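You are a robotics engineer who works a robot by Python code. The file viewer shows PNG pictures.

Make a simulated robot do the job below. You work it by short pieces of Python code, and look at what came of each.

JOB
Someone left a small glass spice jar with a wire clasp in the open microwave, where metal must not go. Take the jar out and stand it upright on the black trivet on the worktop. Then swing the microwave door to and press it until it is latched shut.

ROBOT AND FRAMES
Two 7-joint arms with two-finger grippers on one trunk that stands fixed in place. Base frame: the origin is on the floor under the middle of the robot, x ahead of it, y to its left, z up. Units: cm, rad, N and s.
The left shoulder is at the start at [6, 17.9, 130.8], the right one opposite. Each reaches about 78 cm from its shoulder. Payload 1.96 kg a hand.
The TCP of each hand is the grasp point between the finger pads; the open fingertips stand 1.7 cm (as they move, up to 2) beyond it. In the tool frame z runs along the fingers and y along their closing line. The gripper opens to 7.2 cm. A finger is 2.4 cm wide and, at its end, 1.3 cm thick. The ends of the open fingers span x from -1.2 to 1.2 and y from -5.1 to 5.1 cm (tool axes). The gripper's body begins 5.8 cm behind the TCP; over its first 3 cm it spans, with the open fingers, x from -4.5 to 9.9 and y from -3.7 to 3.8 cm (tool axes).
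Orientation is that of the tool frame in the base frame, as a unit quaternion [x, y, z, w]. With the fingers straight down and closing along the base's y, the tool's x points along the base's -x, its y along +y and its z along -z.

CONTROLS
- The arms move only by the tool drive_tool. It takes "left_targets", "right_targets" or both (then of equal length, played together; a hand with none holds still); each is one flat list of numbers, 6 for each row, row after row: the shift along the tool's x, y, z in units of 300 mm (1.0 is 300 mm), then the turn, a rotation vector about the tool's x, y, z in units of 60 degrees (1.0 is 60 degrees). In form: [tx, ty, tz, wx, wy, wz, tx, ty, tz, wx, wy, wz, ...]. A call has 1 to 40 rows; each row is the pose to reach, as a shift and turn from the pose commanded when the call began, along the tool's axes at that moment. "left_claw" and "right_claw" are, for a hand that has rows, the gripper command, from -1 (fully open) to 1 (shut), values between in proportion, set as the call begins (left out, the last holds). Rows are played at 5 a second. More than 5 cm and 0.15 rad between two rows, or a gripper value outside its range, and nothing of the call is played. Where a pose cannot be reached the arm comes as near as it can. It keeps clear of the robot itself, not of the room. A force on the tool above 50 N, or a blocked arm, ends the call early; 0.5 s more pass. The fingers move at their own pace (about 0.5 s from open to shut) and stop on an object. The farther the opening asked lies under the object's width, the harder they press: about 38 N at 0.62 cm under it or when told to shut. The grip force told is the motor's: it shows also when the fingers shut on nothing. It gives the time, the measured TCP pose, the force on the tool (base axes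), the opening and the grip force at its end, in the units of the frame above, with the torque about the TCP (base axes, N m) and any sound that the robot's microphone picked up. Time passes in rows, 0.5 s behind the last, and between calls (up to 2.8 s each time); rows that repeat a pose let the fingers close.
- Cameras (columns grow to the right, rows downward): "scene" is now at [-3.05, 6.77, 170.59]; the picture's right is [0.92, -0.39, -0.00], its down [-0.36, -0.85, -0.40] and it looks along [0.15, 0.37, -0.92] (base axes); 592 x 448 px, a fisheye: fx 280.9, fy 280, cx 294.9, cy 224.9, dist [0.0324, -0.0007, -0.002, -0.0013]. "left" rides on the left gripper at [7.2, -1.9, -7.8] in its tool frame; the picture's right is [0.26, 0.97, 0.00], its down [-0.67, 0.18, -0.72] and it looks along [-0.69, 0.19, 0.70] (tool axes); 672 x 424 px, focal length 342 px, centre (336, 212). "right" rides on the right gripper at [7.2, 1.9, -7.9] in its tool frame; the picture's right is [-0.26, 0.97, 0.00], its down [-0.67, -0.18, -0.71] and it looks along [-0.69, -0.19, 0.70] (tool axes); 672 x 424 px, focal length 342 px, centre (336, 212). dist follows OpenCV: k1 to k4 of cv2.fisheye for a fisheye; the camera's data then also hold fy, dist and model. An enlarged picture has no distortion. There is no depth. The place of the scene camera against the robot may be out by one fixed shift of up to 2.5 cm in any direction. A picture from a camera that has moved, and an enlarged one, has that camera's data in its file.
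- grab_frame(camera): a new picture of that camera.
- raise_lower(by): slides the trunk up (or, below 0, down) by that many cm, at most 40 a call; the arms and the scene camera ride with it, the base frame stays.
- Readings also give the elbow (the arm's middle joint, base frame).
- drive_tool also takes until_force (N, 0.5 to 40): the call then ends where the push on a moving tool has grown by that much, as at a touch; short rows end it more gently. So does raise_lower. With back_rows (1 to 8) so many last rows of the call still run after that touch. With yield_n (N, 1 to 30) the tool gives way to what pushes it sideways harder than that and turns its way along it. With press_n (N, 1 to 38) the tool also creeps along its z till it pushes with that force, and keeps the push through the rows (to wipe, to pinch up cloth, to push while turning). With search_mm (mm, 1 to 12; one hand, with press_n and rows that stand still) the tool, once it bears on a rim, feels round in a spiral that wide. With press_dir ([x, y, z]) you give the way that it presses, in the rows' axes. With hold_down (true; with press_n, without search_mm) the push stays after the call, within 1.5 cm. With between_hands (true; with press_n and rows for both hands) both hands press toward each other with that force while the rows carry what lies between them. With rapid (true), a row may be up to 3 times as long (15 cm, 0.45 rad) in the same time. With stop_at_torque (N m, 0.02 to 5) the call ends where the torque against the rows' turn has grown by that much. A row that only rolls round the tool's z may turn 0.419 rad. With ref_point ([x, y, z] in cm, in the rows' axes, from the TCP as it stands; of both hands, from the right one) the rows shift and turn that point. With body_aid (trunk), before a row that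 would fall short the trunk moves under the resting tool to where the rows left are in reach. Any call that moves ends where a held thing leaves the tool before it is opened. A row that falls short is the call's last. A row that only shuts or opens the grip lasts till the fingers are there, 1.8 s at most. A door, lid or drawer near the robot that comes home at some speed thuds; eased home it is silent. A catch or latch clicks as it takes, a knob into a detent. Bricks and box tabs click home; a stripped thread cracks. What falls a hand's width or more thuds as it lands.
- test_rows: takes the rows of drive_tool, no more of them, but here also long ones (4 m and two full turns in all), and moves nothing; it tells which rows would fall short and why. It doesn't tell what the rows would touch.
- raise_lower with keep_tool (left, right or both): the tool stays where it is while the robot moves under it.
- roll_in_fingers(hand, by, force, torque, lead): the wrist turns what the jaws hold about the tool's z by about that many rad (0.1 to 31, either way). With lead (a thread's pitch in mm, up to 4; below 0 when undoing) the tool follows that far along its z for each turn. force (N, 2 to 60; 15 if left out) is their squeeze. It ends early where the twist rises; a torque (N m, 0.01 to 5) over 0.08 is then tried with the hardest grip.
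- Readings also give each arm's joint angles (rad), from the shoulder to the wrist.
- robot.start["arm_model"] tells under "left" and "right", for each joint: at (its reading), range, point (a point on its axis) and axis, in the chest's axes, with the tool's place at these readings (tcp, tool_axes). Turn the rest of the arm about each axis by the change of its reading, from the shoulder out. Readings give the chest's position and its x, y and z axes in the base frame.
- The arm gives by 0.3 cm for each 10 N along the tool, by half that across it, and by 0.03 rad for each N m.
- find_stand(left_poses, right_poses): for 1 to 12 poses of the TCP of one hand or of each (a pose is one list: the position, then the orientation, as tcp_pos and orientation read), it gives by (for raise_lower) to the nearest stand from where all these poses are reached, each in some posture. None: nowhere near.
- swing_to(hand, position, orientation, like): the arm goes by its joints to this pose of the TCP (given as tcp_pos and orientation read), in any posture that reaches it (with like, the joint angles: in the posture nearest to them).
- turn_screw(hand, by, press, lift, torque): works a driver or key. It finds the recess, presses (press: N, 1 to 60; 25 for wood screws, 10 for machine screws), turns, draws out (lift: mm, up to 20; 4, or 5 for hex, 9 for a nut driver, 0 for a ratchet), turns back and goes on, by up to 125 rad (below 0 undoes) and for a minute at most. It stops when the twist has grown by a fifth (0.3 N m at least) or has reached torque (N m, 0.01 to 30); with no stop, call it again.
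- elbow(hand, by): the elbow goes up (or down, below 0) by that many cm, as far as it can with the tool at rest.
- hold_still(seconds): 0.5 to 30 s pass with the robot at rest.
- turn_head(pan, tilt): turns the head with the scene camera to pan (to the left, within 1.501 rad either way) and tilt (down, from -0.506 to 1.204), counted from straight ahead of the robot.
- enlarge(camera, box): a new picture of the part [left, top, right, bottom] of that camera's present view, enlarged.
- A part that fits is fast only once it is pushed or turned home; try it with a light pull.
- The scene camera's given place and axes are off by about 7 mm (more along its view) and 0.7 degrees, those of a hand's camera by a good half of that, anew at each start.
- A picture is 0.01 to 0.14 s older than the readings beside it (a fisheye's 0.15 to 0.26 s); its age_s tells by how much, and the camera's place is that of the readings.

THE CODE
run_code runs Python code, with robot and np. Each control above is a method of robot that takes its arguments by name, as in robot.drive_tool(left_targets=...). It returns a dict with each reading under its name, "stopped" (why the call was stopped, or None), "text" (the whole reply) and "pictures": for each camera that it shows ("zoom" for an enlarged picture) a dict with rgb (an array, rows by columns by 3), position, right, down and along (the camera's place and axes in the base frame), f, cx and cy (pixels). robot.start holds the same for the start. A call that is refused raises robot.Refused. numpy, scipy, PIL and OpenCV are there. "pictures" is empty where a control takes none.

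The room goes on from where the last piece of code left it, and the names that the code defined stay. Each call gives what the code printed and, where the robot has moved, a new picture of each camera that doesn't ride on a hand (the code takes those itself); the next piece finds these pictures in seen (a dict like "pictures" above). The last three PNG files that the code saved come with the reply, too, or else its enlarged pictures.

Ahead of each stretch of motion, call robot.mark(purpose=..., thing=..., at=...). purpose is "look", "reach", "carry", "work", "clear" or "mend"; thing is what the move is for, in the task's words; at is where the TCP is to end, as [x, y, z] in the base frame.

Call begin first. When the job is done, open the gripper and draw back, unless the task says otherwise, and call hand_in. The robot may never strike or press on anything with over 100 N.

Request:
begin()

```text
The code runs in /workdir/runs/start0.
time_s: 0.0
left_tcp_pos: [30.29, 32.16, 122.95]
left_orientation: [0.001, 1.0, 0.0, -0.001]
left_wrist_force: [-0.4, -1.0, 0.5]
left_moment: [0.0, -0.01, 0.0]
left_gripper_width: 7.2
left_finger_force: 0.0
left_joint angles: [0.529, -0.093, -0.002, 2.311, 0.0, 0.923, -0.531]
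left_elbow: [6.78, 18.11, 158.11]
right_tcp_pos: [33.85, 4.21, 117.48]
right_orientation: [0.0, 1.0, -0.001, 0.0]
right_wrist_force: [0.2, -0.2, 0.3]
right_moment: [-0.04, 0.02, -0.01]
right_gripper_width: 7.21
right_finger_force: 0.0
right_joint angles: [-0.539, 0.278, 0.143, 2.075, -0.056, 0.792, 0.716]
right_elbow: [14.98, -12.16, 155.69]
trunk travel left (down, up): [-85.3, 13.7]
chest position: [0.13, 0.12, 130.85]
chest axes: [[1.0, 0.0, -0.0009], [0.0, 1.0, -0.0009], [0.0009, 0.0009, 1.0]]
head pan, tilt: [1.171, 1.162]
at 0 s; pictures: scene
```

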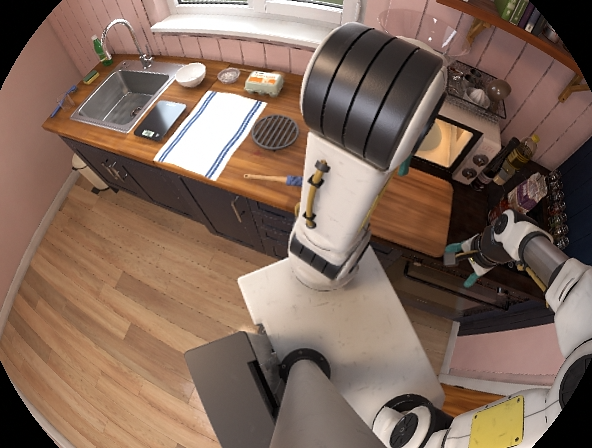

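```python
import json
from PIL import Image
print(robot.start.keys())
print(robot.start['text'])
print(json.dumps(robot.start['arm_model'],default=str))
P={}
for c in ['scene','left','right']:
    r=robot.grab_frame(camera=c)
    p=r['pictures'][c]; P[c]=p
    print(c,{k:v for k,v in p.items() if k!='rgb'})
    im=Image.fromarray(p['rgb']); im=im.resize((im.width*2,im.height*2),Image.LANCZOS); im.save(c+'0.png')
```

```text
dict_keys(['stopped', 'text', 'time_s', 'left_tcp_pos', 'left_orientation', 'left_wrist_force', 'left_moment', 'left_gripper_width', 'left_finger_force', 'left_joint angles', 'left_elbow', 'right_tcp_pos', 'right_orientation', 'right_wrist_force', 'right_moment', 'right_gripper_width', 'right_finger_force', 'right_joint angles', 'right_elbow', 'trunk travel left (down, up)', 'chest position', 'chest axes', 'head pan, tilt', 'pictures', 'arm_model'])
time_s: 0.0
left_tcp_pos: [30.29, 32.16, 122.95]
left_orientation: [0.001, 1.0, 0.0, -0.001]
left_wrist_force: [-0.4, -1.0, 0.5]
left_moment: [0.0, -0.01, 0.0]
left_gripper_width: 7.2
left_finger_force: 0.0
left_joint angles: [0.529, -0.093, -0.002, 2.311, 0.0, 0.923, -0.531]
left_elbow: [6.78, 18.11, 158.11]
right_tcp_pos: [33.85, 4.21, 117.48]
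right_orientation: [0.0, 1.0, -0.001, 0.0]
right_wrist_force: [0.2, -0.2, 0.3]
right_moment: [-0.04, 0.02, -0.01]
right_gripper_width: 7.21
right_finger_force: 0.0
right_joint angles: [-0.539, 0.278, 0.143, 2.075, -0.056, 0.792, 0.716]
right_elbow: [14.98, -12.16, 155.69]
trunk travel left (down, up): [-85.3, 13.7]
chest position: [0.13, 0.12, 130.85]
chest axes: [[1.0, 0.0, -0.0009], [0.0, 1.0, -0.0009], [0.0009, 0.0009, 1.0]]
head pan, tilt: [1.171, 1.162]
{"left": {"at": [0.52918, -0.09198, -0.00175, 2.31099, -0.00035, 0.92276, -0.53093], "range": [[-2.25147, 2.25147], [-0.31416, 2.70526], [-2.56563, 2.56563], [0.03491, 2.56563], [-2.86234, 2.86234], [-2.00713, 0.95993], [-3.00197, 3.00197]], "point": [[5.89, 17.75, -9.94], [5.88, 17.74, 0.06], [5.23, 17.36, 8.12], [6.68, 18.2, 27.26], [15.37, 23.31, 23.98], [30.02, 31.91, 11.14], [30.02, 31.92, 4.14]], "axis": [[-0.0009, -0.0009, 1.0], [-0.5048, 0.8632, 0.0003], [0.0802, 0.0473, -0.9957], [-0.5063, 0.8623, 0.0001], [-0.688, -0.4041, 0.6028], [-0.5062, 0.8624, 0.0004], [-0.0007, -0.0009, 1.0]], "slides": [false, false, false, false, false, false, false], "tcp": [30.03, 31.93, -7.66], "tool_axes": [[-1.0, 0.0001, -0.0007], [0.0001, 1.0, 0.0009], [0.0007, 0.0009, -1.0]]}, "right": {"at": [-0.53878, 0.27681, 0.14312, 2.07607, -0.05533, 0.7922, 0.71506], "range": [[-2.25147, 2.25147], [-0.31416, 2.70526], [-2.56563, 2.56563], [0.03491, 2.56563], [-2.86234, 2.86234], [-2.00713, 0.95993], [-3.00197, 3.00197]], "point": [[5.89, -17.96, -9.97], [5.88, -17.97, 0.03], [7.77, -16.84, 7.82], [14.76, -12.1, 25.07], [22.11, -5.97, 20.51], [33.56, 3.98, 5.57], [33.57, 3.98, -1.43]], "axis": [[0.0009, 0.0009, -1.0], [-0.5131, 0.8584, 0.0003], [0.2337, 0.1394, 0.9623], [-0.6256, 0.7792, 0.0391], [0.5382, 0.4673, -0.7014], [-0.6559, 0.7549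, -0.0004], [0.0012, 0.0005, -1.0]], "slides": [false, false, false, false, false, false, false], "tcp": [33.59, 3.99, -13.23], "tool_axes": [[-1.0, -0.0003, -0.0012], [-0.0003, 1.0, 0.0005], [0.0012, 0.0005, -1.0]]}}
scene {'position': array([ -3.05,   6.77, 170.59]), 'right': array([ 9.215e-01, -3.885e-01, -5.000e-04]), 'down': array([-0.3569, -0.8459, -0.3963]), 'along': array([ 0.1536,  0.3654, -0.9181]), 'f': 280.9, 'cx': 294.9, 'cy': 224.9, 'fy': 280.0, 'dist': array([ 0.0324, -0.0007, -0.002 , -0.0013]), 'model': 'fisheye', 'age_s': 0.17}
left {'position': array([ 23.04,  30.2 , 130.88]), 'right': array([-0.2624,  0.965 ,  0.0012]), 'down': array([0.676 , 0.183 , 0.7138]), 'along': array([ 0.6887,  0.1881, -0.7003]), 'f': 341.6, 'cx': 336.0, 'cy': 212.0, 'age_s': 0.088}
right {'position': array([ 26.7 ,   6.17, 125.35]), 'right': array([ 2.619e-01,  9.651e-01, -3.000e-04]), 'down': array([ 0.6751, -0.183 ,  0.7147]), 'along': array([ 0.6897, -0.1873, -0.6994]), 'f': 341.6, 'cx': 336.0, 'cy': 212.0, 'age_s': 0.088}
at 0 s; pictures: scene0.png, left0.png, right0.png
```

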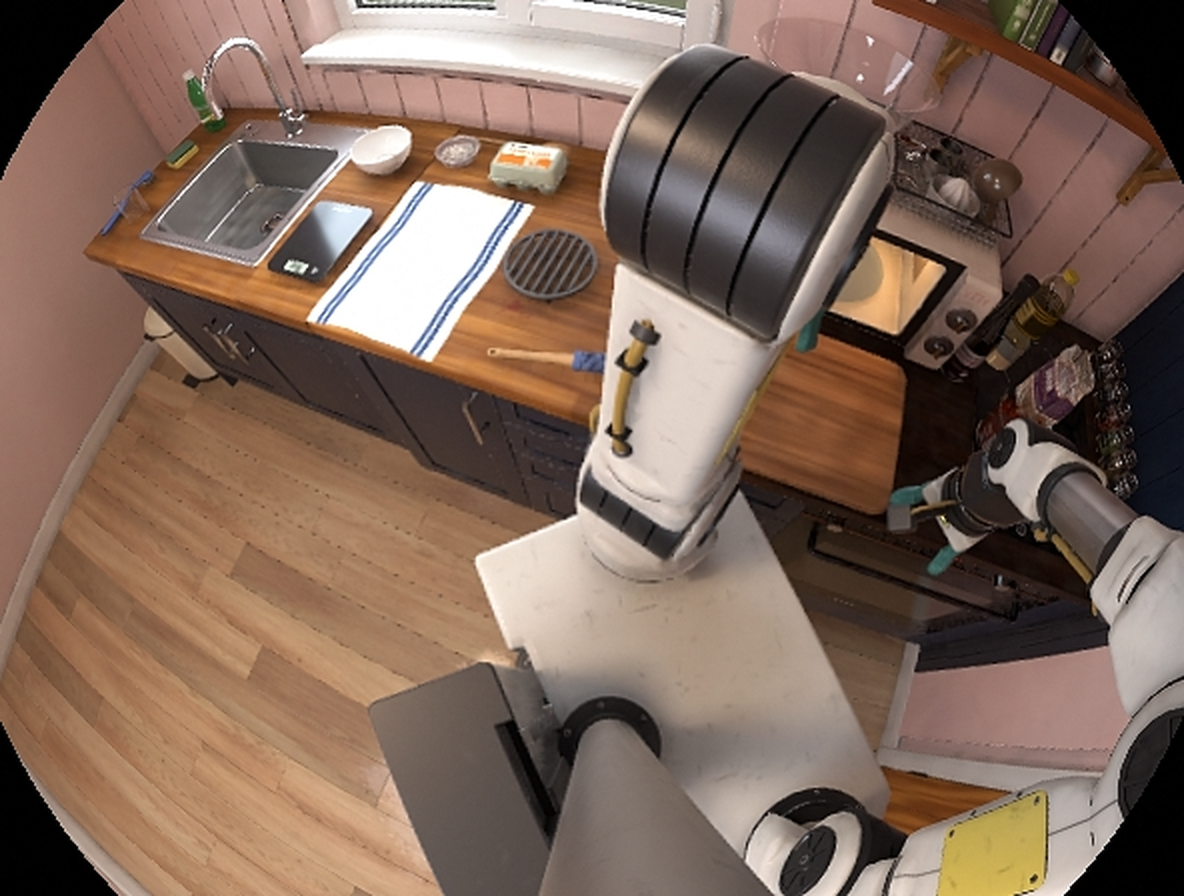

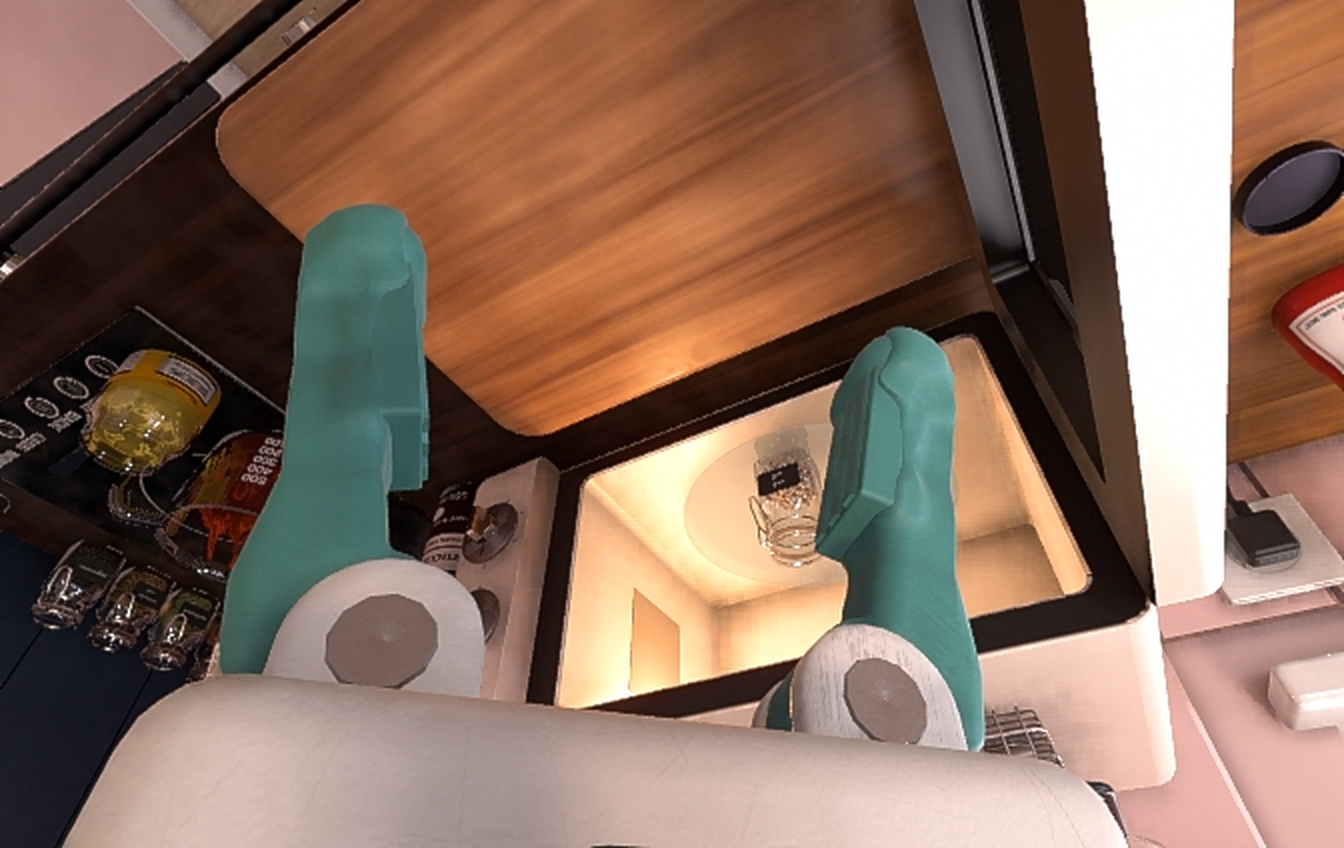

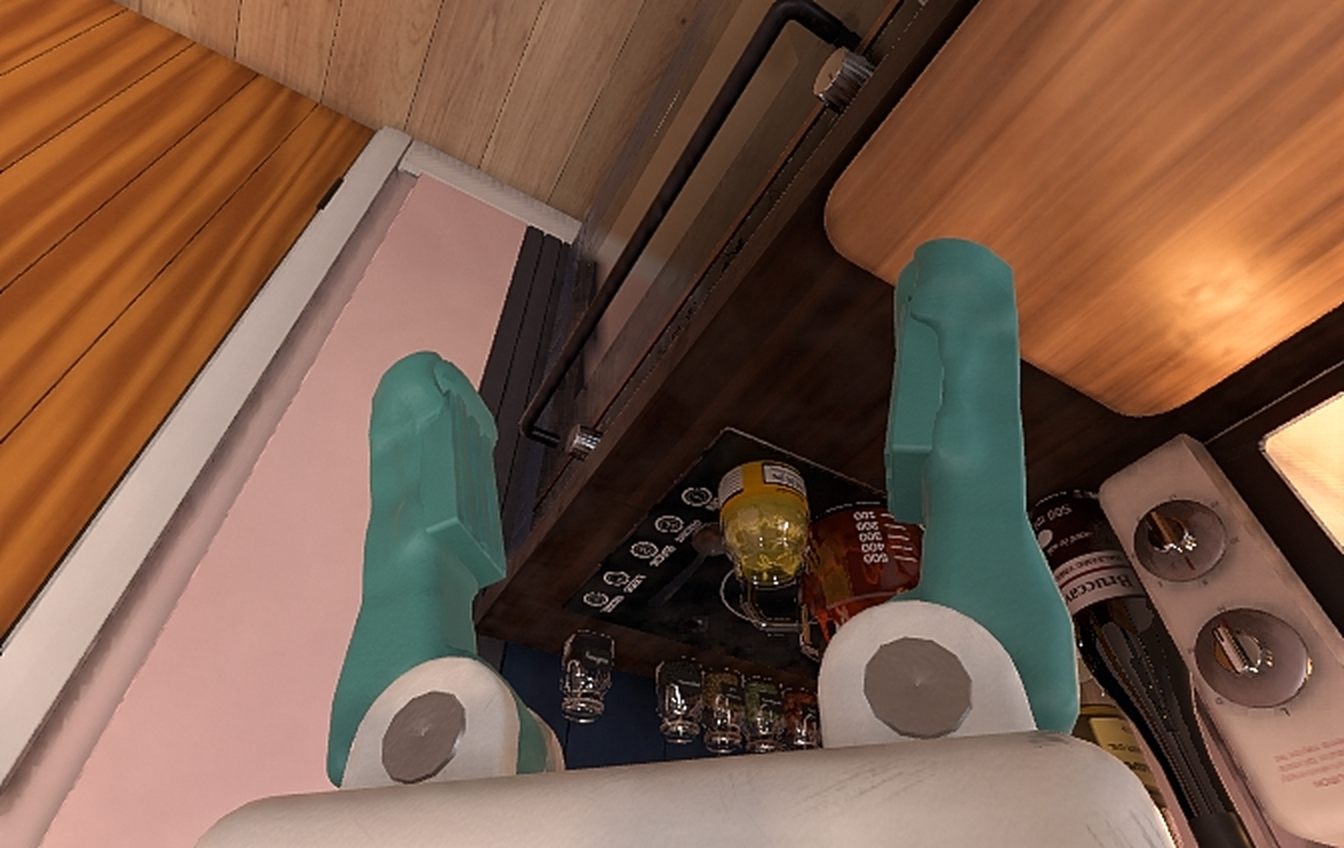

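```python
import cv2
from scipy.spatial.transform import Rotation as R
np.set_printoptions(precision=2,suppress=True)
def ray(p,u,v):
    if p.get('model')=='fisheye':
        K=np.array([[p['f'],0,p['cx']],[0,p['fy'],p['cy']],[0,0,1]])
        x,y=cv2.fisheye.undistortPoints(np.array([[[u,v]]],float),K,np.array(p['dist'],float))[0,0]
    else:
        x=(u-p['cx'])/p['f']; y=(v-p['cy'])/p.get('fy',p['f'])
    d=x*np.array(p['right'])+y*np.array(p['down'])+np.array(p['along'])
    return np.array(p['position'],float), d/np.linalg.norm(d)
def proj(p,X):
    d=np.array(X,float)-p['position']; c=np.array([d@p['right'],d@p['down'],d@p['along']])
    if p.get('model')=='fisheye':
        r=np.hypot(c[0],c[1]); th=np.arctan2(r,c[2]); k=p['dist']
        td=th*(1+k[0]*th**2+k[1]*th**4+k[2]*th**6+k[3]*th**8)
        return np.array([p['cx']+p['f']*td*c[0]/r,p['cy']+p['fy']*td*c[1]/r])
    return np.array([p['cx']+p['f']*c[0]/c[2],p['cy']+p.get('fy',p['f'])*c[1]/c[2]])
def tri(*rs):
    A=np.zeros((3,3));b=np.zeros(3)
    for o,d in rs:
        M=np.eye(3)-np.outer(d,d);A+=M;b+=M@o
    X=np.linalg.solve(A,b)
    return X,[round(float(np.linalg.norm(np.cross(X-o,d))),2) for o,d in rs]
def onz(r,z):
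    o,d=r; return o+d*(z-o[2])/d[2]
def onplane(r,p0,n):
    o,d=r; return o+d*((np.array(p0)-o)@n)/(d@n)
Z={}
def zoom(name,cam,box):
    r=robot.enlarge(camera=cam,box=box); p=r['pictures']['zoom']; Z[name]=p
    Image.fromarray(p['rgb']).save(name+'.png'); print(name,p['rgb'].shape,p['f'],p['cx'],p['cy'])
    return p
zoom('s1','scene',[380,70,540,220]); zoom('l1','left',[345,195,445,295]); zoom('s2','scene',[220,80,340,220])
```

```text
s1 (592, 592, 3) 582.2 -181.7 546.3
l1 (424, 672, 3) 1448.3 85.8 72.1
s2 (592, 592, 3) 1057.1 359.6 610.4
at 0 s; pictures: s1.png, l1.png, s2.png
```

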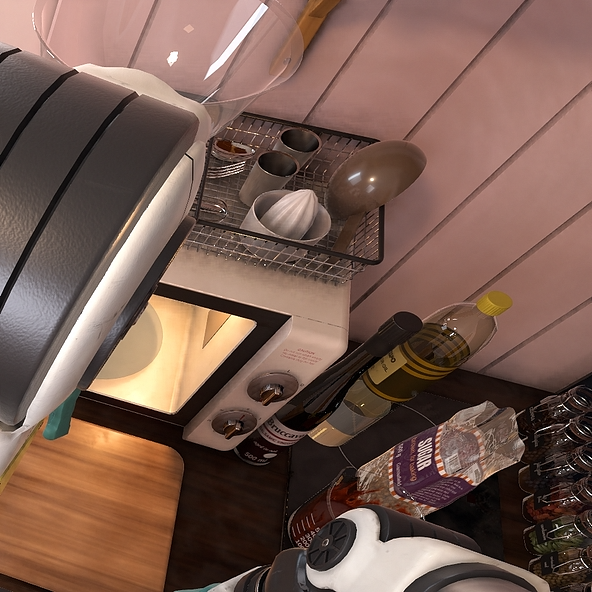

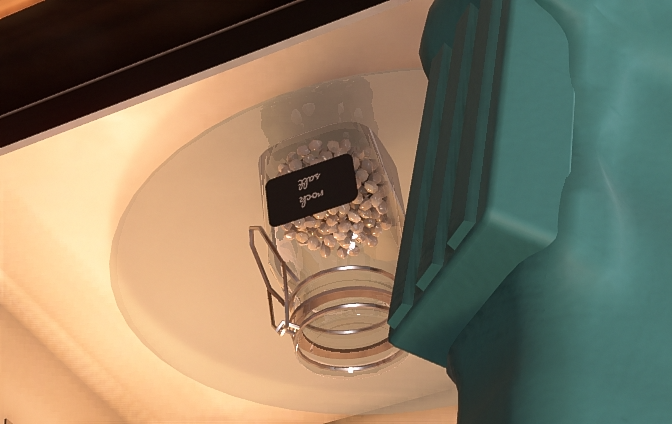

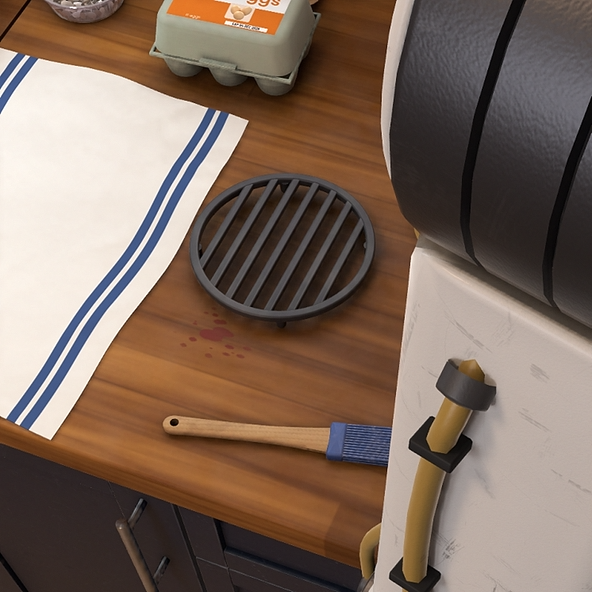

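```python
zoom('l2','left',[220,190,380,370]); zoom('r1','right',[520,170,672,330]); zoom('l3','left',[450,100,672,400])
```

```text
l2 (424, 672, 3) 804.6 420.8 51.8
r1 (424, 672, 3) 905.2 -218.4 111.3
l3 (424, 672, 3) 482.8 197.1 158.3
at 0 s; pictures: l2.png, r1.png, l3.png
```

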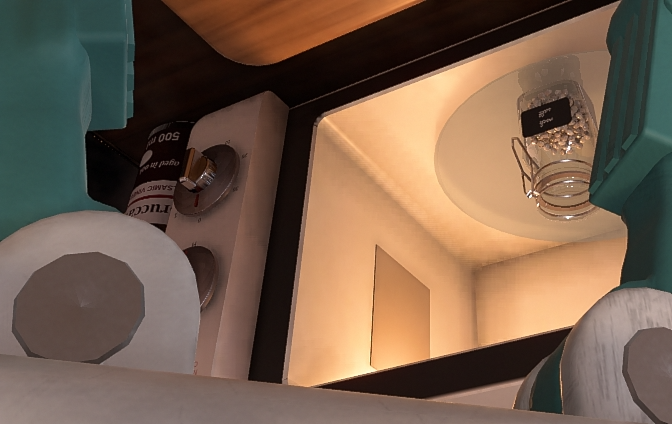

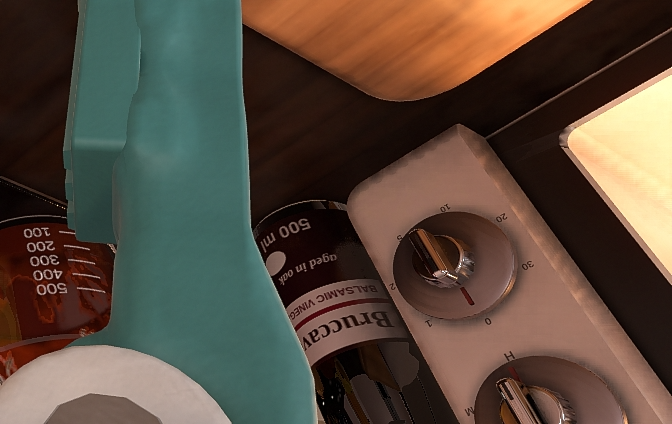

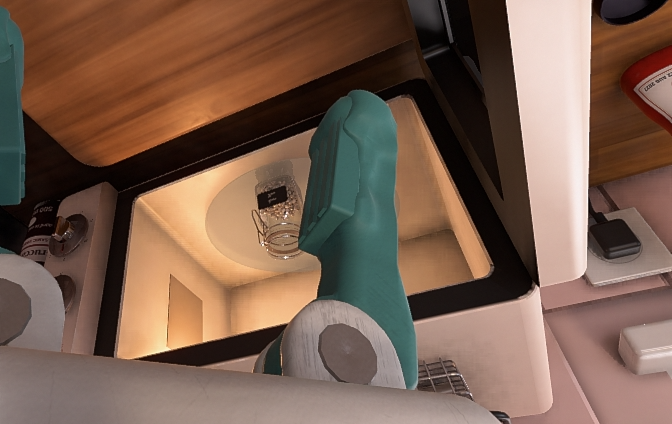

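```python
L=lambda u,v: ray(P['left'],u/2,v/2)
S=lambda u,v: ray(P['scene'],u/2,v/2)
Rr=lambda u,v: ray(P['right'],u/2,v/2)
z=lambda n,u,v: ray(Z[n],u,v)
print('cav bottom right',tri(z('l2',318,115),z('r1',556,135),z('s1',174,416)), tri(z('l2',318,115),z('r1',556,135)))
print('cav top right',tri(z('l2',281,392),z('s1',259,322)))
print('panel bottom left front',tri(z('l2',269,91),z('r1',459,124),z('s1',184,438)),tri(z('l2',269,91),z('r1',459,124)))
print('panel bottom left back',tri(z('l2',289,108),z('r1',486,139)))
print('board corner',tri(L(217,135),Rr(825,215),S(880,512)),tri(L(217,135),Rr(825,215)))
print('board corner2',tri(L(530,436),Rr(1145,415),S(903,368)))
print('hob corner',tri(L(137,307),Rr(727,429)))
```

```text
cav bottom right (array([69.38, 35.34, 93.85]), [1.24, 0.24, 1.04]) (array([68.05, 34.67, 94.32]), [0.66, 0.66])
cav top right (array([ 70.14,  35.47, 113.15]), [1.0, 1.0])
panel bottom left front (array([69.35, 31.64, 92.43]), [1.29, 0.09, 1.28]) (array([67.95, 30.99, 92.85]), [0.57, 0.57])
panel bottom left back (array([69.56, 32.66, 92.82]), [0.62, 0.62])
board corner (array([46.04,  9.74, 93.02]), [1.05, 0.61, 1.36]) (array([46.11,  9.27, 91.65]), [0.42, 0.42])
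board corner2 (array([69.1 , 30.25, 90.41]), [1.26, 0.27, 1.35])
hob corner (array([61.57,  0.76, 90.84]), [0.5, 0.5])
at 0 s; pictures: none, as the robot has not moved
```

```python
from scipy.optimize import least_squares
for zb in [93,94]:
    BR=onz(z('l2',316,116),zb); BL=onz(z('l3',412,92),zb)
    e=BL-BR; W=np.linalg.norm(e); e/=W; n=np.array([e[1],-e[0],0])
    print('BR',BR,'BL',BL,'W',W,'n',n,np.degrees(np.arctan2(n[1],n[0])))
    print('TR',onplane(z('l2',281,392),BR,n),'TL',onplane(z('l3',497,274),BR,n))
    print('back right floor',onz(z('l2',474,268),zb),'back left floor',onz(z('l3',450,229),zb))
    print('jar front bottom',onz(z('l1',262,150),zb+0.8),onz(z('l1',369,122),zb+0.8))
    print('mw top left front',onplane(z('l3',538,287),BR,n))
    print('mw bot left front',onplane(z('l3',428,76),BR,n))
for zt in [90.5,92.5]:
    print('trivet',onz(z('s2',283,246),zt),onz(z('s2',190,250),zt),onz(z('s2',376,242),zt),onz(z('s2',283,173),zt),onz(z('s2',283,320),zt))
print('counter edge',[onz(S(*q),90.5) for q in [(84,252),(320,335),(590,418),(760,480),(1080,585)]])
print('board',[onz(L(*q),92) for q in [(217,135),(360,0),(530,436),(975,257)]])
```

```text
BR [68.77 34.73 93.  ] BL [45.79 58.33 93.  ] W 32.940168226459996 n [0.72 0.7  0.  ] 44.23880327863582
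TR [ 68.9   34.6  112.96] TL [ 46.07  58.04 113.18]
back right floor [86.59 52.63 93.  ] back left floor [64.43 76.05 93.  ]
jar front bottom [61.88 47.87 93.8 ] [59.31 51.23 93.8 ]
mw top left front [ 44.77  59.38 114.7 ]
mw bot left front [44.43 59.73 91.66]
BR [67.56 34.61 94.  ] BL [45.19 57.59 94.  ] W 32.070575612245115 n [0.72 0.7  0.  ] 44.238803278635814
TR [ 67.69  34.48 113.43] TL [ 45.46  57.31 113.65]
back right floor [84.92 52.04 94.  ] back left floor [63.33 74.84 94.  ]
jar front bottom [60.83 47.39 94.8 ] [58.33 50.66 94.8 ]
mw top left front [ 44.19  58.61 115.13]
mw bot left front [43.86 58.95 92.7 ]
trivet [18.46 76.99 90.5 ] [ 9.99 80.03 90.5 ] [26.96 73.94 90.5 ] [21.86 85.74 90.5 ] [15.25 68.72 90.5 ]
trivet [17.92 75.24 92.5 ] [ 9.66 78.2  92.5 ] [26.21 72.26 92.5 ] [21.23 83.77 92.5 ] [14.79 67.17 92.5 ]
counter edge [array([-97.61, 150.47,  90.5 ]), array([-27.13,  79.98,  90.5 ]), array([12.53, 43.73, 90.5 ]), array([32.83, 23.57, 90.5 ]), array([ 82.7, -21.3,  90.5])]
board [array([45.43,  9.58, 92.  ]), array([36.26, 17.75, 92.  ]), array([65.71, 29.68, 92.  ]), array([41.14, 55.61, 92.  ])]
at 0 s; pictures: none, as the robot has not moved
```

```python
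yaw=np.radians(44.2)
A=np.array([np.cos(yaw),np.sin(yaw),0]);B=np.array([-np.sin(yaw),np.cos(yaw),0]);U=np.array([0,0,1.])
M=np.array([A,B,U])
m=lambda X: M@np.array(X,float)
w=lambda a,b,c: M.T@np.array([a,b,c],float)
for q in [(1085,0),(1233,0),(1152,603),(1222,590)]:
    print('door top',q,m(onz(L(*q),114.8)))
for q in [(912,0),(995,300)]:
    print('door bottom inner',m(onz(L(*q),91.7)))
print('jar fb',m(onz(z('l1',262,150),93.8)),m(onz(z('l1',369,122),93.8)))
for a in [80,80.5]:
    print('lid centre',m(onplane(z('l1',348,340),w(a,0,0),A)),'clasp tip',m(onplane(z('l1',254,228),w(a,0,0),A)),'clasp top',m(onplane(z('l1',283,330),w(a,0,0),A)))
print('plate',[m(onz(z('l1',*q),93.8)) for q in [(110,262),(260,103),(420,70),(330,413),(200,375)]])
print('lid',m(onz(L(1293,188),91)),'ketchup',m(onz(L(1275,320),92)))
print('shoulder',m([6,17.9,130.8]),'Ltcp',m(robot.start['left_tcp_pos']),'Rtcp',m(robot.start['right_tcp_pos']))
zoom('s3','scene',[245,105,305,160]); zoom('s4','scene',[200,0,560,300])
```

```text
door top (1085, 0) [ 45.14  11.14 114.8 ]
door top (1233, 0) [ 46.62  13.81 114.8 ]
door top (1152, 603) [ 72.9   11.24 114.8 ]
door top (1222, 590) [ 73.16  14.04 114.8 ]
door bottom inner [51.81 11.52 91.7 ]
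door bottom inner [72.67 11.73 91.7 ]
jar fb [77.73 -8.82 93.8 ] [78.23 -4.62 93.8 ]
lid centre [ 80.    -7.25 101.7 ] clasp tip [ 80.   -10.33  95.48] clasp top [ 80.    -9.62 100.48]
lid centre [ 80.5   -7.4  101.35] clasp tip [ 80.5  -10.52  95.06] clasp top [ 80.5   -9.8  100.13]
plate [array([ 81.16, -17.35,  93.8 ]), array([75.26, -7.8 , 93.8 ]), array([76.49, -1.97, 93.8 ]), array([ 96.86, -13.77,  93.8 ]), array([ 90.82, -17.8 ,  93.8 ])]
lid [73.58 29.51 91.  ] ketchup [83.74 28.62 92.  ]
shoulder [ 16.78   8.65 130.8 ] Ltcp [ 44.14   1.94 122.95] Rtcp [ 27.2  -20.58 117.48]
s3 (592, 592, 3) 2208.4 463.5 1061.9
s4 (592, 592, 3) 228.7 101.3 490.3
at 0 s; pictures: s3.png, s4.png
```

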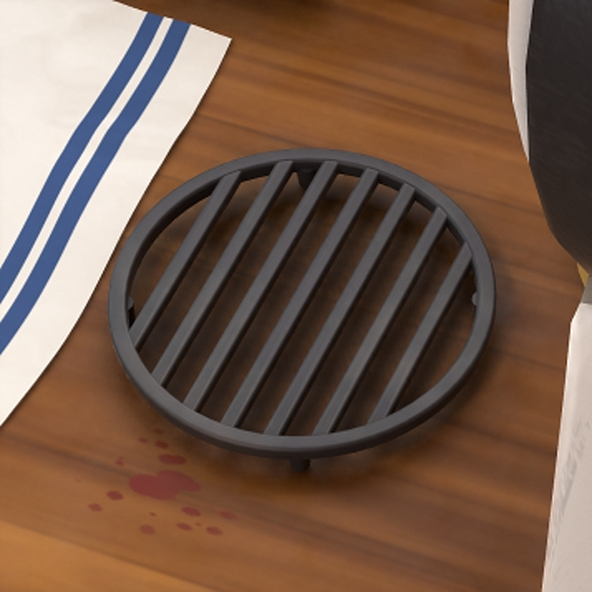

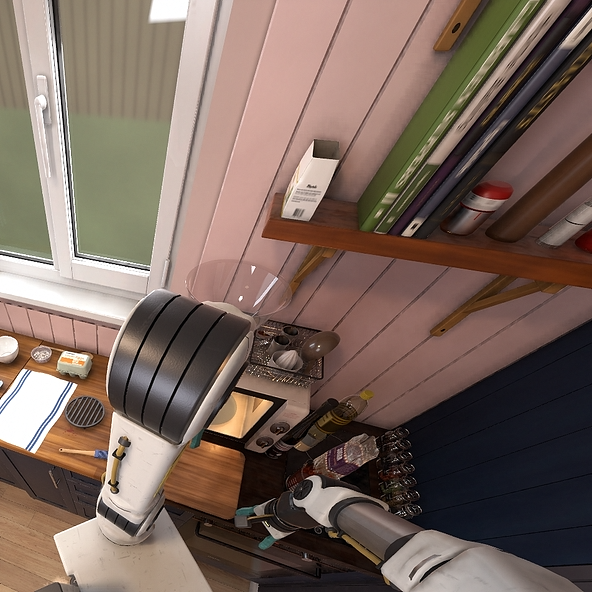

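```python
from scipy.spatial.transform import Slerp
AM=robot.start['arm_model']['left']
q0=np.array(AM['at']);PT=np.array(AM['point']);AX=np.array(AM['axis']);AX/=np.linalg.norm(AX,axis=1)[:,None];RG=np.array(AM['range'])
last=robot.start
def fk(q,st=None):
    st=st or last
    Rc=np.array(st['chest axes']).T; Rm=Rc.copy(); t=np.array(st['chest position'],float); pts=[]
    for i in range(7):
        pts.append(Rm@PT[i]+t)
        Ri=R.from_rotvec(AX[i]*(q[i]-q0[i])).as_matrix()
        t=t+Rm@(PT[i]-Ri@PT[i]); Rm=Rm@Ri
    return Rm@np.array(AM['tcp'])+t, Rm@np.array(AM['tool_axes']).T, np.array(pts)
print(fk(q0)[0],fk(q0)[2][3])
def ori(yawd,pitchd,rolld=0):
    y=np.radians(yawd);p=np.radians(pitchd)
    h=np.cos(y)*A+np.sin(y)*B
    zt=np.cos(p)*h-np.sin(p)*U; xt=np.sin(p)*h+np.cos(p)*U
    return R.from_matrix(np.array([xt,np.cross(zt,xt),zt]).T)*R.from_rotvec([0,0,np.radians(rolld)])
def ik(pos,rot,qi,wreg=0.05):
    def f(q):
        p,Rm,_=fk(q)
        return np.r_[p-pos,20*(R.from_matrix(Rm)*rot.inv()).as_rotvec(),wreg*(q-qi)]
    s=least_squares(f,np.clip(qi,RG[:,0]+.03,RG[:,1]-.03),bounds=(RG[:,0]+.02,RG[:,1]-.02))
    return s.x,np.linalg.norm(s.fun[:6])
def rows(poses,p0,r0):
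    out=[]
    for p,r in poses:
        out+=list(r0.inv().apply(np.array(p)-p0)/30)+list((r0.inv()*r).as_rotvec()/np.radians(60))
    return [float(x) for x in out]
def steps(poses,p0,r0):
    ps=[(p0,r0)]+list(poses)
    return max(np.linalg.norm(b[0]-a[0]) for a,b in zip(ps,ps[1:])),max((a[1].inv()*b[1]).magnitude() for a,b in zip(ps,ps[1:]))
p0=np.array(last['left_tcp_pos']);r0=R.from_quat(last['left_orientation'])
print((ori(-44.2,90,180).inv()*r0).magnitude())
pre=w(66,-5.3,102.3)
for sgn in [1,-1]:
    N=32;poses=[];q=q0.copy()
    # start = ori(-7,90,roll0)
    roll0=np.degrees((ori(-7,90).inv()*r0).as_rotvec()[2])
    if np.sign(roll0)!=sgn: roll0+=360*sgn
    for i in range(1,N+1):
        s=i/N
        poses.append((p0+(pre-p0)*s,ori(-7,90-70*s,roll0*(1-s))))
        q,e=ik(*poses[-1],q)
        if i%8==0: print(i,q,round(e,2),m(fk(q)[2][3]))
    print(roll0,steps(poses,p0,r0))
    try: print(robot.test_rows(left_targets=rows(poses,p0,r0))['text'])
    except Exception as ex: print(ex)
print('bars',[m(onz(z('s3',*q),92.5)) for q in [(371,171),(230,421),(328,162),(192,405),(408,186),(277,432)]])
```

```text
[ 30.15  32.04 123.13] [  6.83  18.34 158.09]
0.0028284252391305
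8 [ 0.49  0.08  0.    2.37 -0.12  0.4   0.56] 0.0 [ 22.13   7.07 157.52]
16 [ 0.09  0.38 -0.38  2.35  0.02 -0.16  1.48] 0.0 [ 27.72   1.35 154.72]
24 [ 0.36  0.73 -0.07  2.19  0.25 -0.69  2.18] 0.0 [ 35.72   0.62 148.7 ]
32 [ 0.62  1.15  0.2   1.87  0.18 -1.12  2.92] 0.0 [ 42.39   4.02 138.8 ]
217.31465165111013 (np.float64(0.9666578742171975), 0.12504063582618113)
left hand would fall short: row 28, 29, 30 (row 28: joint 5, 6 at its end (1 is at the shoulder); short by 1.0 cm and 0.122 rad; another posture of the arm reaches the last pose; with body_aid the robot looks for a place from which the rows are in reach)
8 [ 0.51  0.08  0.01  2.37 -0.12  0.4  -1.01] 0.0 [ 22.14   7.1  157.52]
16 [-0.14  0.43 -0.62  2.35 -0.45 -0.18 -1.13] 0.0 [ 26.85  -1.15 154.2 ]
24 [-0.43  1.06 -0.85  2.19 -0.13 -0.65 -1.54] 0.0 [ 28.06 -13.41 142.2 ]
32 [-0.58  1.71 -0.97  1.87  0.4  -0.71 -1.96] 0.0 [ 25.2  -16.62 125.16]
-142.68534834888987 (np.float64(0.9666578742171975), 0.08738046052453405)
every row is in reach
bars [array([73.56, 41.76, 92.5 ]), array([57.87, 41.6 , 92.5 ]), array([73.29, 43.84, 92.5 ]), array([58.01, 43.53, 92.5 ]), array([73.39, 39.81, 92.5 ]), array([58.13, 39.44, 92.5 ])]
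at 0 s; pictures: scene
```

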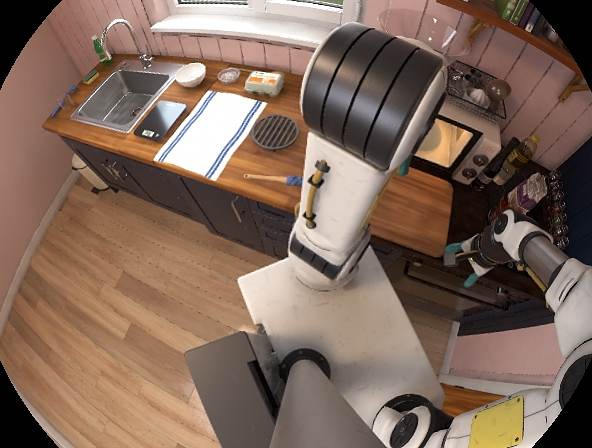

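```python
roll0=np.degrees((ori(-7,90).inv()*r0).as_rotvec()[2])
poses=[(p0+(pre-p0)*s,ori(-7,90-70*s,roll0*(1-s))) for s in np.linspace(0,1,7)[1:]]
way=[(80.2,-7,97,-7,20),(65,-5.3,100,-7,20),(63,-3,123,-7,20),(62,13,125,5,20),(63,35,122,20,20),(65.5,41,105,25,20),(65.5,41,96,25,20),(57,37,104,25,20),(48,22,104,-10,45),(48,13,104,-30,50),(54,-5,104,-30,40),(69,-14,104,-15,25)]
poses+=[(w(*k[:3]),ori(*k[3:])) for k in way]
print(robot.test_rows(left_targets=rows(poses,p0,r0))['text'])
def fam(pos,rot,q7):
    def f(q):
        qq=np.r_[q,q7];p,Rm,_=fk(qq)
        return np.r_[p-pos,20*(R.from_matrix(Rm)*rot.inv()).as_rotvec()]
    s=least_squares(f,[np.arctan2(pos[1]-18,pos[0]-6),1.2,-0.1,1.5,0,-0.7])
    return np.r_[s.x,q7],np.linalg.norm(s.fun)
for k in way:
    q,e=fam(w(*k[:3]),ori(*k[3:]),-2.7); pts=fk(q)[2]
    print(k,q,round(e,2),m(pts[3]),m(pts[5]))
```

```text
every row is in reach
(80.2, -7, 97, -7, 20) [ 0.12  1.72 -0.7   0.94  0.5  -0.49 -2.7 ] 0.0 [ 39.    -5.59 124.21] [ 62.67  -4.85 103.43]
(65, -5.3, 100, -7, 20) [-0.09  1.32 -0.47  1.84  0.42 -0.98 -2.7 ] 0.0 [ 35.41 -10.88 134.5 ] [ 47.47  -3.15 106.43]
(63, -3, 123, -7, 20) [-0.45  0.55 -0.96  2.3   0.06 -0.67 -2.7 ] 0.0 [ 24.84  -5.31 152.83] [ 45.47  -0.85 129.43]
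(62, 13, 125, 5, 20) [-0.11  0.38 -1.02  2.4  -0.19 -0.72 -2.7 ] 0.0 [ 26.42   1.53 155.33] [ 44.4   11.45 131.43]
(63, 35, 122, 20, 20) [ 1.02  0.54 -0.39  2.06 -0.44 -0.74 -2.7 ] 0.0 [ 32.53  13.96 152.42] [ 46.4   28.95 128.43]
(65.5, 41, 105, 25, 20) [ 1.1   1.2  -0.38  1.61 -0.2  -0.9  -2.7 ] 0.0 [ 41.2   18.4  137.79] [ 49.49  33.53 111.43]
(65.5, 41, 96, 25, 20) [ 1.11  1.51 -0.39  1.34 -0.08 -0.93 -2.7 ] 0.0 [ 41.93  18.84 129.26] [ 49.49  33.53 102.43]
(57, 37, 104, 25, 20) [ 1.01  1.15 -0.45  1.98 -0.14 -1.2  -2.7 ] 0.0 [ 41.64  16.16 138.95] [ 40.99  29.53 110.43]
(48, 22, 104, -10, 45) [ 0.68  0.97 -0.7   2.41 -0.8  -1.22 -2.7 ] 0.0 [ 40.6    8.6  144.01] [ 34.91  24.3  117.29]
(48, 13, 104, -30, 50) [ 0.35  0.96 -0.77  2.46 -0.91 -1.21 -2.7 ] 0.0 [ 39.25   1.12 144.26] [ 37.53  19.04 118.4 ]
(54, -5, 104, -30, 40) [-0.01  0.89 -0.47  2.33 -0.32 -0.97 -2.7 ] 0.0 [ 34.1   -6.48 145.45] [ 41.53   2.19 116.09]
(69, -14, 104, -15, 25) [-0.15  1.22 -0.52  1.67  0.26 -0.68 -2.7 ] 0.0 [ 34.07 -11.35 137.41] [ 52.54  -9.6  111.95]
at 0 s; pictures: scene
```

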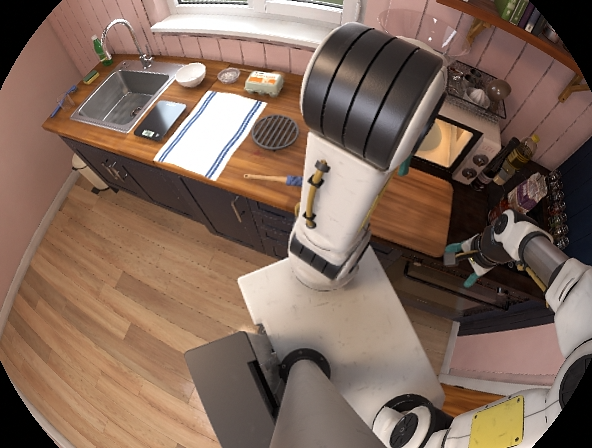

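```python
import itertools
HP=np.array([p for p in itertools.product([-1.2,1.2],[-5.1,5.1],[1.7,-2,-5.8])]+[p for p in itertools.product([-4.5,0,5,9.9],[-4.5,0,4.5],[-5.8,-8.8,-12])]+[p for p in itertools.product([-5,0,5],[-5,0,5],[-15,-19,-23])])
def boxd(X,lo,hi): return np.linalg.norm(np.maximum(0,np.maximum(np.array(lo)-X,X-np.array(hi))),axis=1).min()
def hand_m(p,r): return (M@(r.apply(HP)+p).T).T
def cur(): return np.array(last['left_tcp_pos']),R.from_quat(last['left_orientation'])
ss=lambda s: (lambda t:t*t*(3-2*t))(np.clip(s,0,1))
def report(r):
    p,rr=cur(); zt=M@rr.apply([0,0,1]); yt=rr.apply([0,1,0])
    print('stopped',r['stopped'],'| tcp(m)',m(p),'yaw %.1f pitch %.1f yz %.3f'%(np.degrees(np.arctan2(zt[1],zt[0])),-np.degrees(np.arcsin(zt[2])),yt[2]),'F(m)',m(r['left_wrist_force']),'w',r['left_gripper_width'],r['left_finger_force'],'q',r['left_joint angles'],'elbow',m(r['left_elbow']),'chest',r['chest position'])
cmd=[p0,r0]
def go(poses,**kw):
    global last,cmd
    print('steps',steps(poses,*cmd))
    r=robot.drive_tool(left_targets=rows(poses,*cmd),**kw); last=r
    cmd=list(poses[-1]) if not r['stopped'] else list(cur())
    report(r); return r
m0=m(p0); m1=np.array([62,-4.8,110.])
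N=30;poses=[]
for i in range(1,N+1):
    s=ss(i/N)
    poses.append((w(m0[0]+(m1[0]-m0[0])*s,m0[1]+(m1[1]-m0[1])*(1-(1-s)**2),m0[2]+(m1[2]-m0[2])*s**1.5),ori(-7,90-70*s,roll0*(1-s))))
cl=min(boxd(hand_m(*k),[34,11,91],[73,18,115.5]) for k in poses)
t=robot.test_rows(left_targets=rows(poses,p0,r0))['text']
print(cl,t,steps(poses,p0,r0))
if cl>4 and t.startswith('every'):
    robot.mark(purpose='reach',thing='glass spice jar',at=[float(x) for x in poses[-1][0]])
    r=go(poses); print(r['text'])
    P['l_a']=robot.grab_frame(camera='left')['pictures']['left']
    Image.fromarray(P['l_a']['rgb']).resize((1344,848),Image.LANCZOS).save('la.png')
    u,v=proj(P['l_a'],w(80,-7,97.5)); print(u,v)
    zoom('la1','left',[int(u-80),max(0,int(v-55)),int(u+80),max(0,int(v-55))+110])
```

```text
7.393915303617838 every row is in reach (np.float64(1.1800963735468768), 0.13847080507479517)
steps (np.float64(1.1800963735468768), 0.13847080507479517)
stopped None | tcp(m) [ 61.81  -4.67 110.08] yaw -6.8 pitch 20.0 yz 0.000 F(m) [-0.58  0.7  -0.2 ] w 7.2 0.0 q [-0.204, 0.927, -0.56, 2.206, -2.817, 0.963, 0.414] elbow [ 31.38  -9.72 144.69] chest [0.08, 0.01, 130.74]
time_s: 7.3
left_tcp_pos: [47.57, 39.74, 110.08]
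left_orientation: [0.776, 0.263, 0.543, -0.184]
left_wrist_force: [-0.9, 0.1, -0.2]
left_moment: [0.0, 0.0, 0.0]
left_gripper_width: 7.2
left_finger_force: 0.0
left_joint angles: [-0.204, 0.927, -0.56, 2.206, -2.817, 0.963, 0.414]
left_elbow: [29.27, 14.91, 144.69]
right_tcp_pos: [33.88, 4.19, 117.51]
right_orientation: [0.0, 1.0, -0.001, -0.001]
right_wrist_force: [0.3, -0.7, -0.2]
right_moment: [0.0, 0.02, 0.04]
right_gripper_width: 7.21
right_finger_force: 0.0
right_joint angles: [-0.539, 0.272, 0.143, 2.077, -0.056, 0.798, 0.716]
right_elbow: [14.69, -12.51, 155.85]
left joints allow a turn about the tool's z of: [0.524, -2.618]
trunk travel left (down, up): [-85.3, 13.7]
chest position: [0.08, 0.01, 130.74]
chest axes: [[1.0, 0.0, -0.0016], [0.0, 1.0, -0.0008], [0.0016, 0.0008, 1.0]]
head pan, tilt: [1.171, 1.162]
319.4764790525067 72.26307376700592
la1 (424, 672, 3) 1316.6 401.5 751.6
at 7 s; pictures: scene, la.png, la1.png
```

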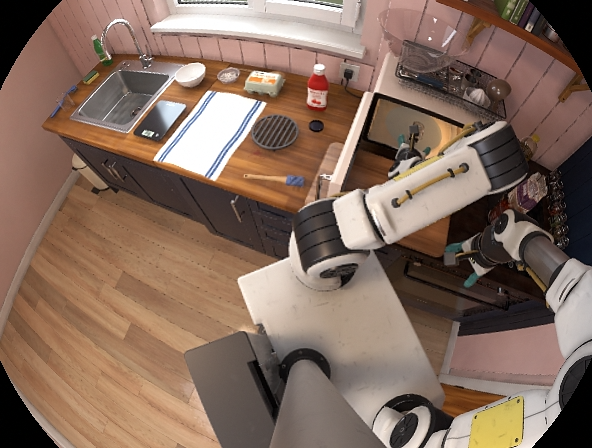

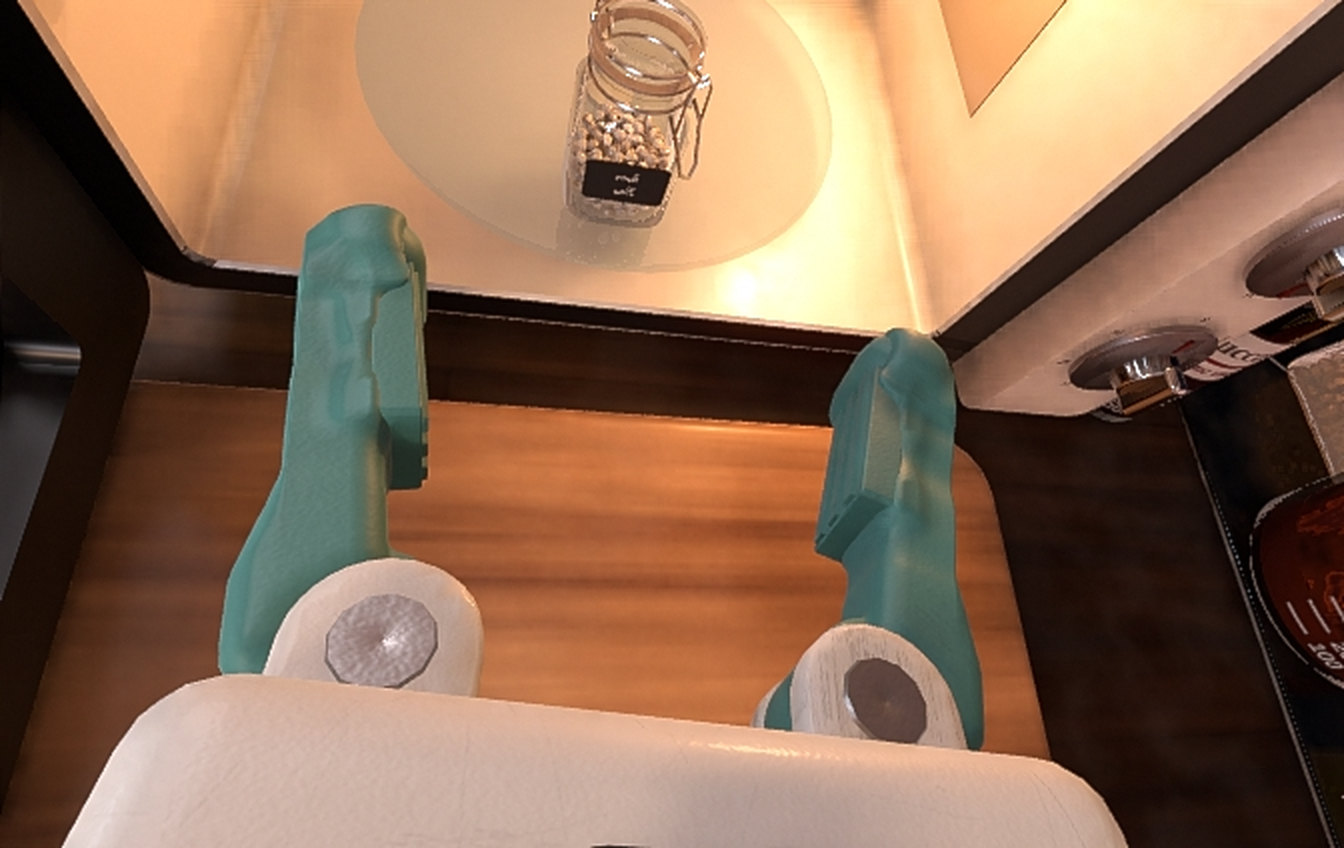

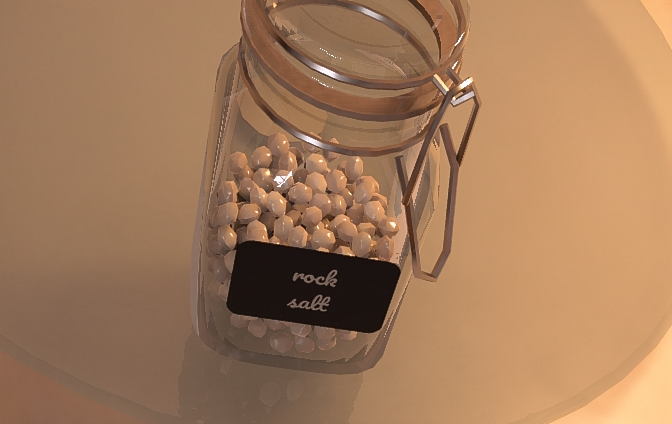

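```python
La=lambda u,v: ray(P['l_a'],u/2,v/2)
def T(name,*rs):
    X,e=tri(*rs); print(name,m(X),e); return X
T('label TL',z('l1',357,199),z('la1',237,240))
T('label TR',z('l1',270,228),z('la1',402,262))
T('label BL',z('l1',352,153),z('la1',226,313))
T('label BR',z('l1',265,180),z('la1',380,335))
T('clasp tip',z('l1',254,228),z('la1',426,278))
T('clasp top',z('l1',285,329),z('la1',458,90))
T('cav BR',z('l2',316,116),La(936,338))
T('cav BL',z('l3',412,92),La(186,257))
T('panel',z('l2',269,91),La(962,408))
T('jar bottom L',z('l1',366,122),z('la1',203,350))
T('jar bottom R',z('l1',264,150),z('la1',370,375))
zoom('s5','scene',[285,60,405,215]); zoom('s6','scene',[360,85,480,185]); zoom('la2','left',[220,0,420,140])
```

```text
label TL [77.04 -4.89 98.66] [0.47, 0.47]
label TR [79.38 -9.02 96.6 ] [0.45, 0.45]
label BL [77.82 -5.02 95.75] [0.41, 0.41]
label BR [79.63 -9.13 93.91] [0.39, 0.39]
clasp tip [79.4  -9.69 96.28] [0.42, 0.42]
clasp top [ 78.    -8.48 102.34] [0.44, 0.44]
cav BR [ 77.22 -26.2   89.37] [0.34, 0.34]
cav BL [73.98 10.14 93.08] [0.47, 0.47]
panel [ 73.19 -27.77  88.83] [0.06, 0.06]
jar bottom L [78.7  -4.64 93.55] [0.25, 0.25]
jar bottom R [80.3  -9.35 91.67] [0.3, 0.3]
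s5 (592, 592, 3) 895.1 106.1 623.6
s6 (592, 592, 3) 985.0 -233.6 680.8
la2 (424, 672, 3) 1034.5 384.5 642.1
at 7 s; pictures: s5.png, s6.png, la2.png
```

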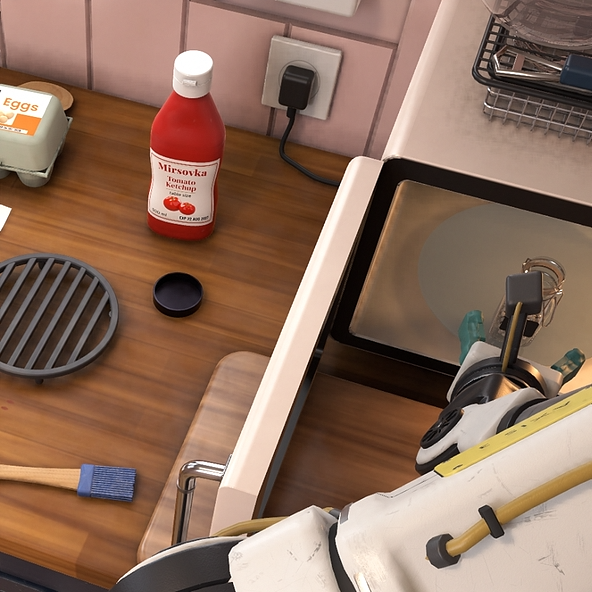

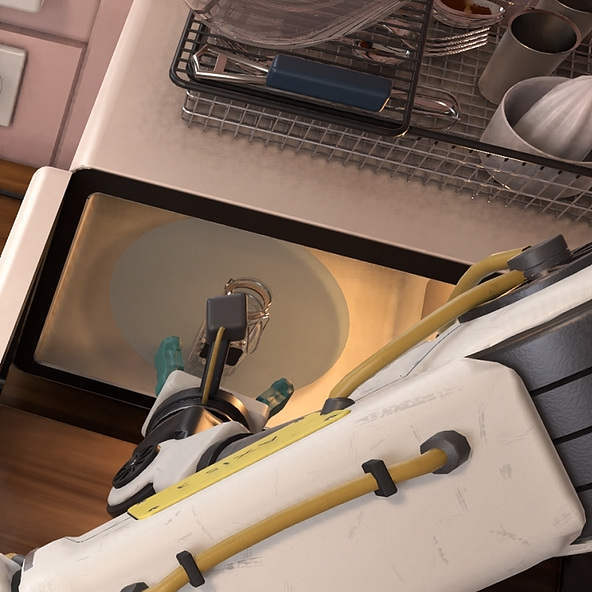

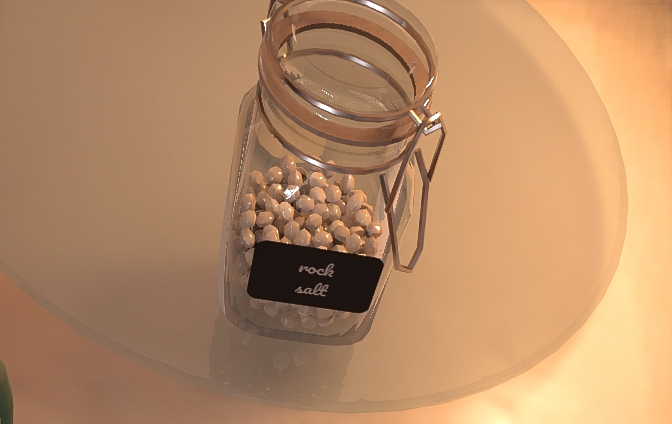

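```python
zoom('la3','left',[390,130,620,290]); zoom('la4','left',[50,90,290,260]); zoom('s7','scene',[385,110,440,165])
```

```text
la3 (424, 672, 3) 905.2 -111.8 217.3
la4 (424, 672, 3) 851.9 750.0 304.3
s7 (592, 592, 3) 2208.4 -734.0 1066.4
at 7 s; pictures: la3.png, la4.png, s7.png
```

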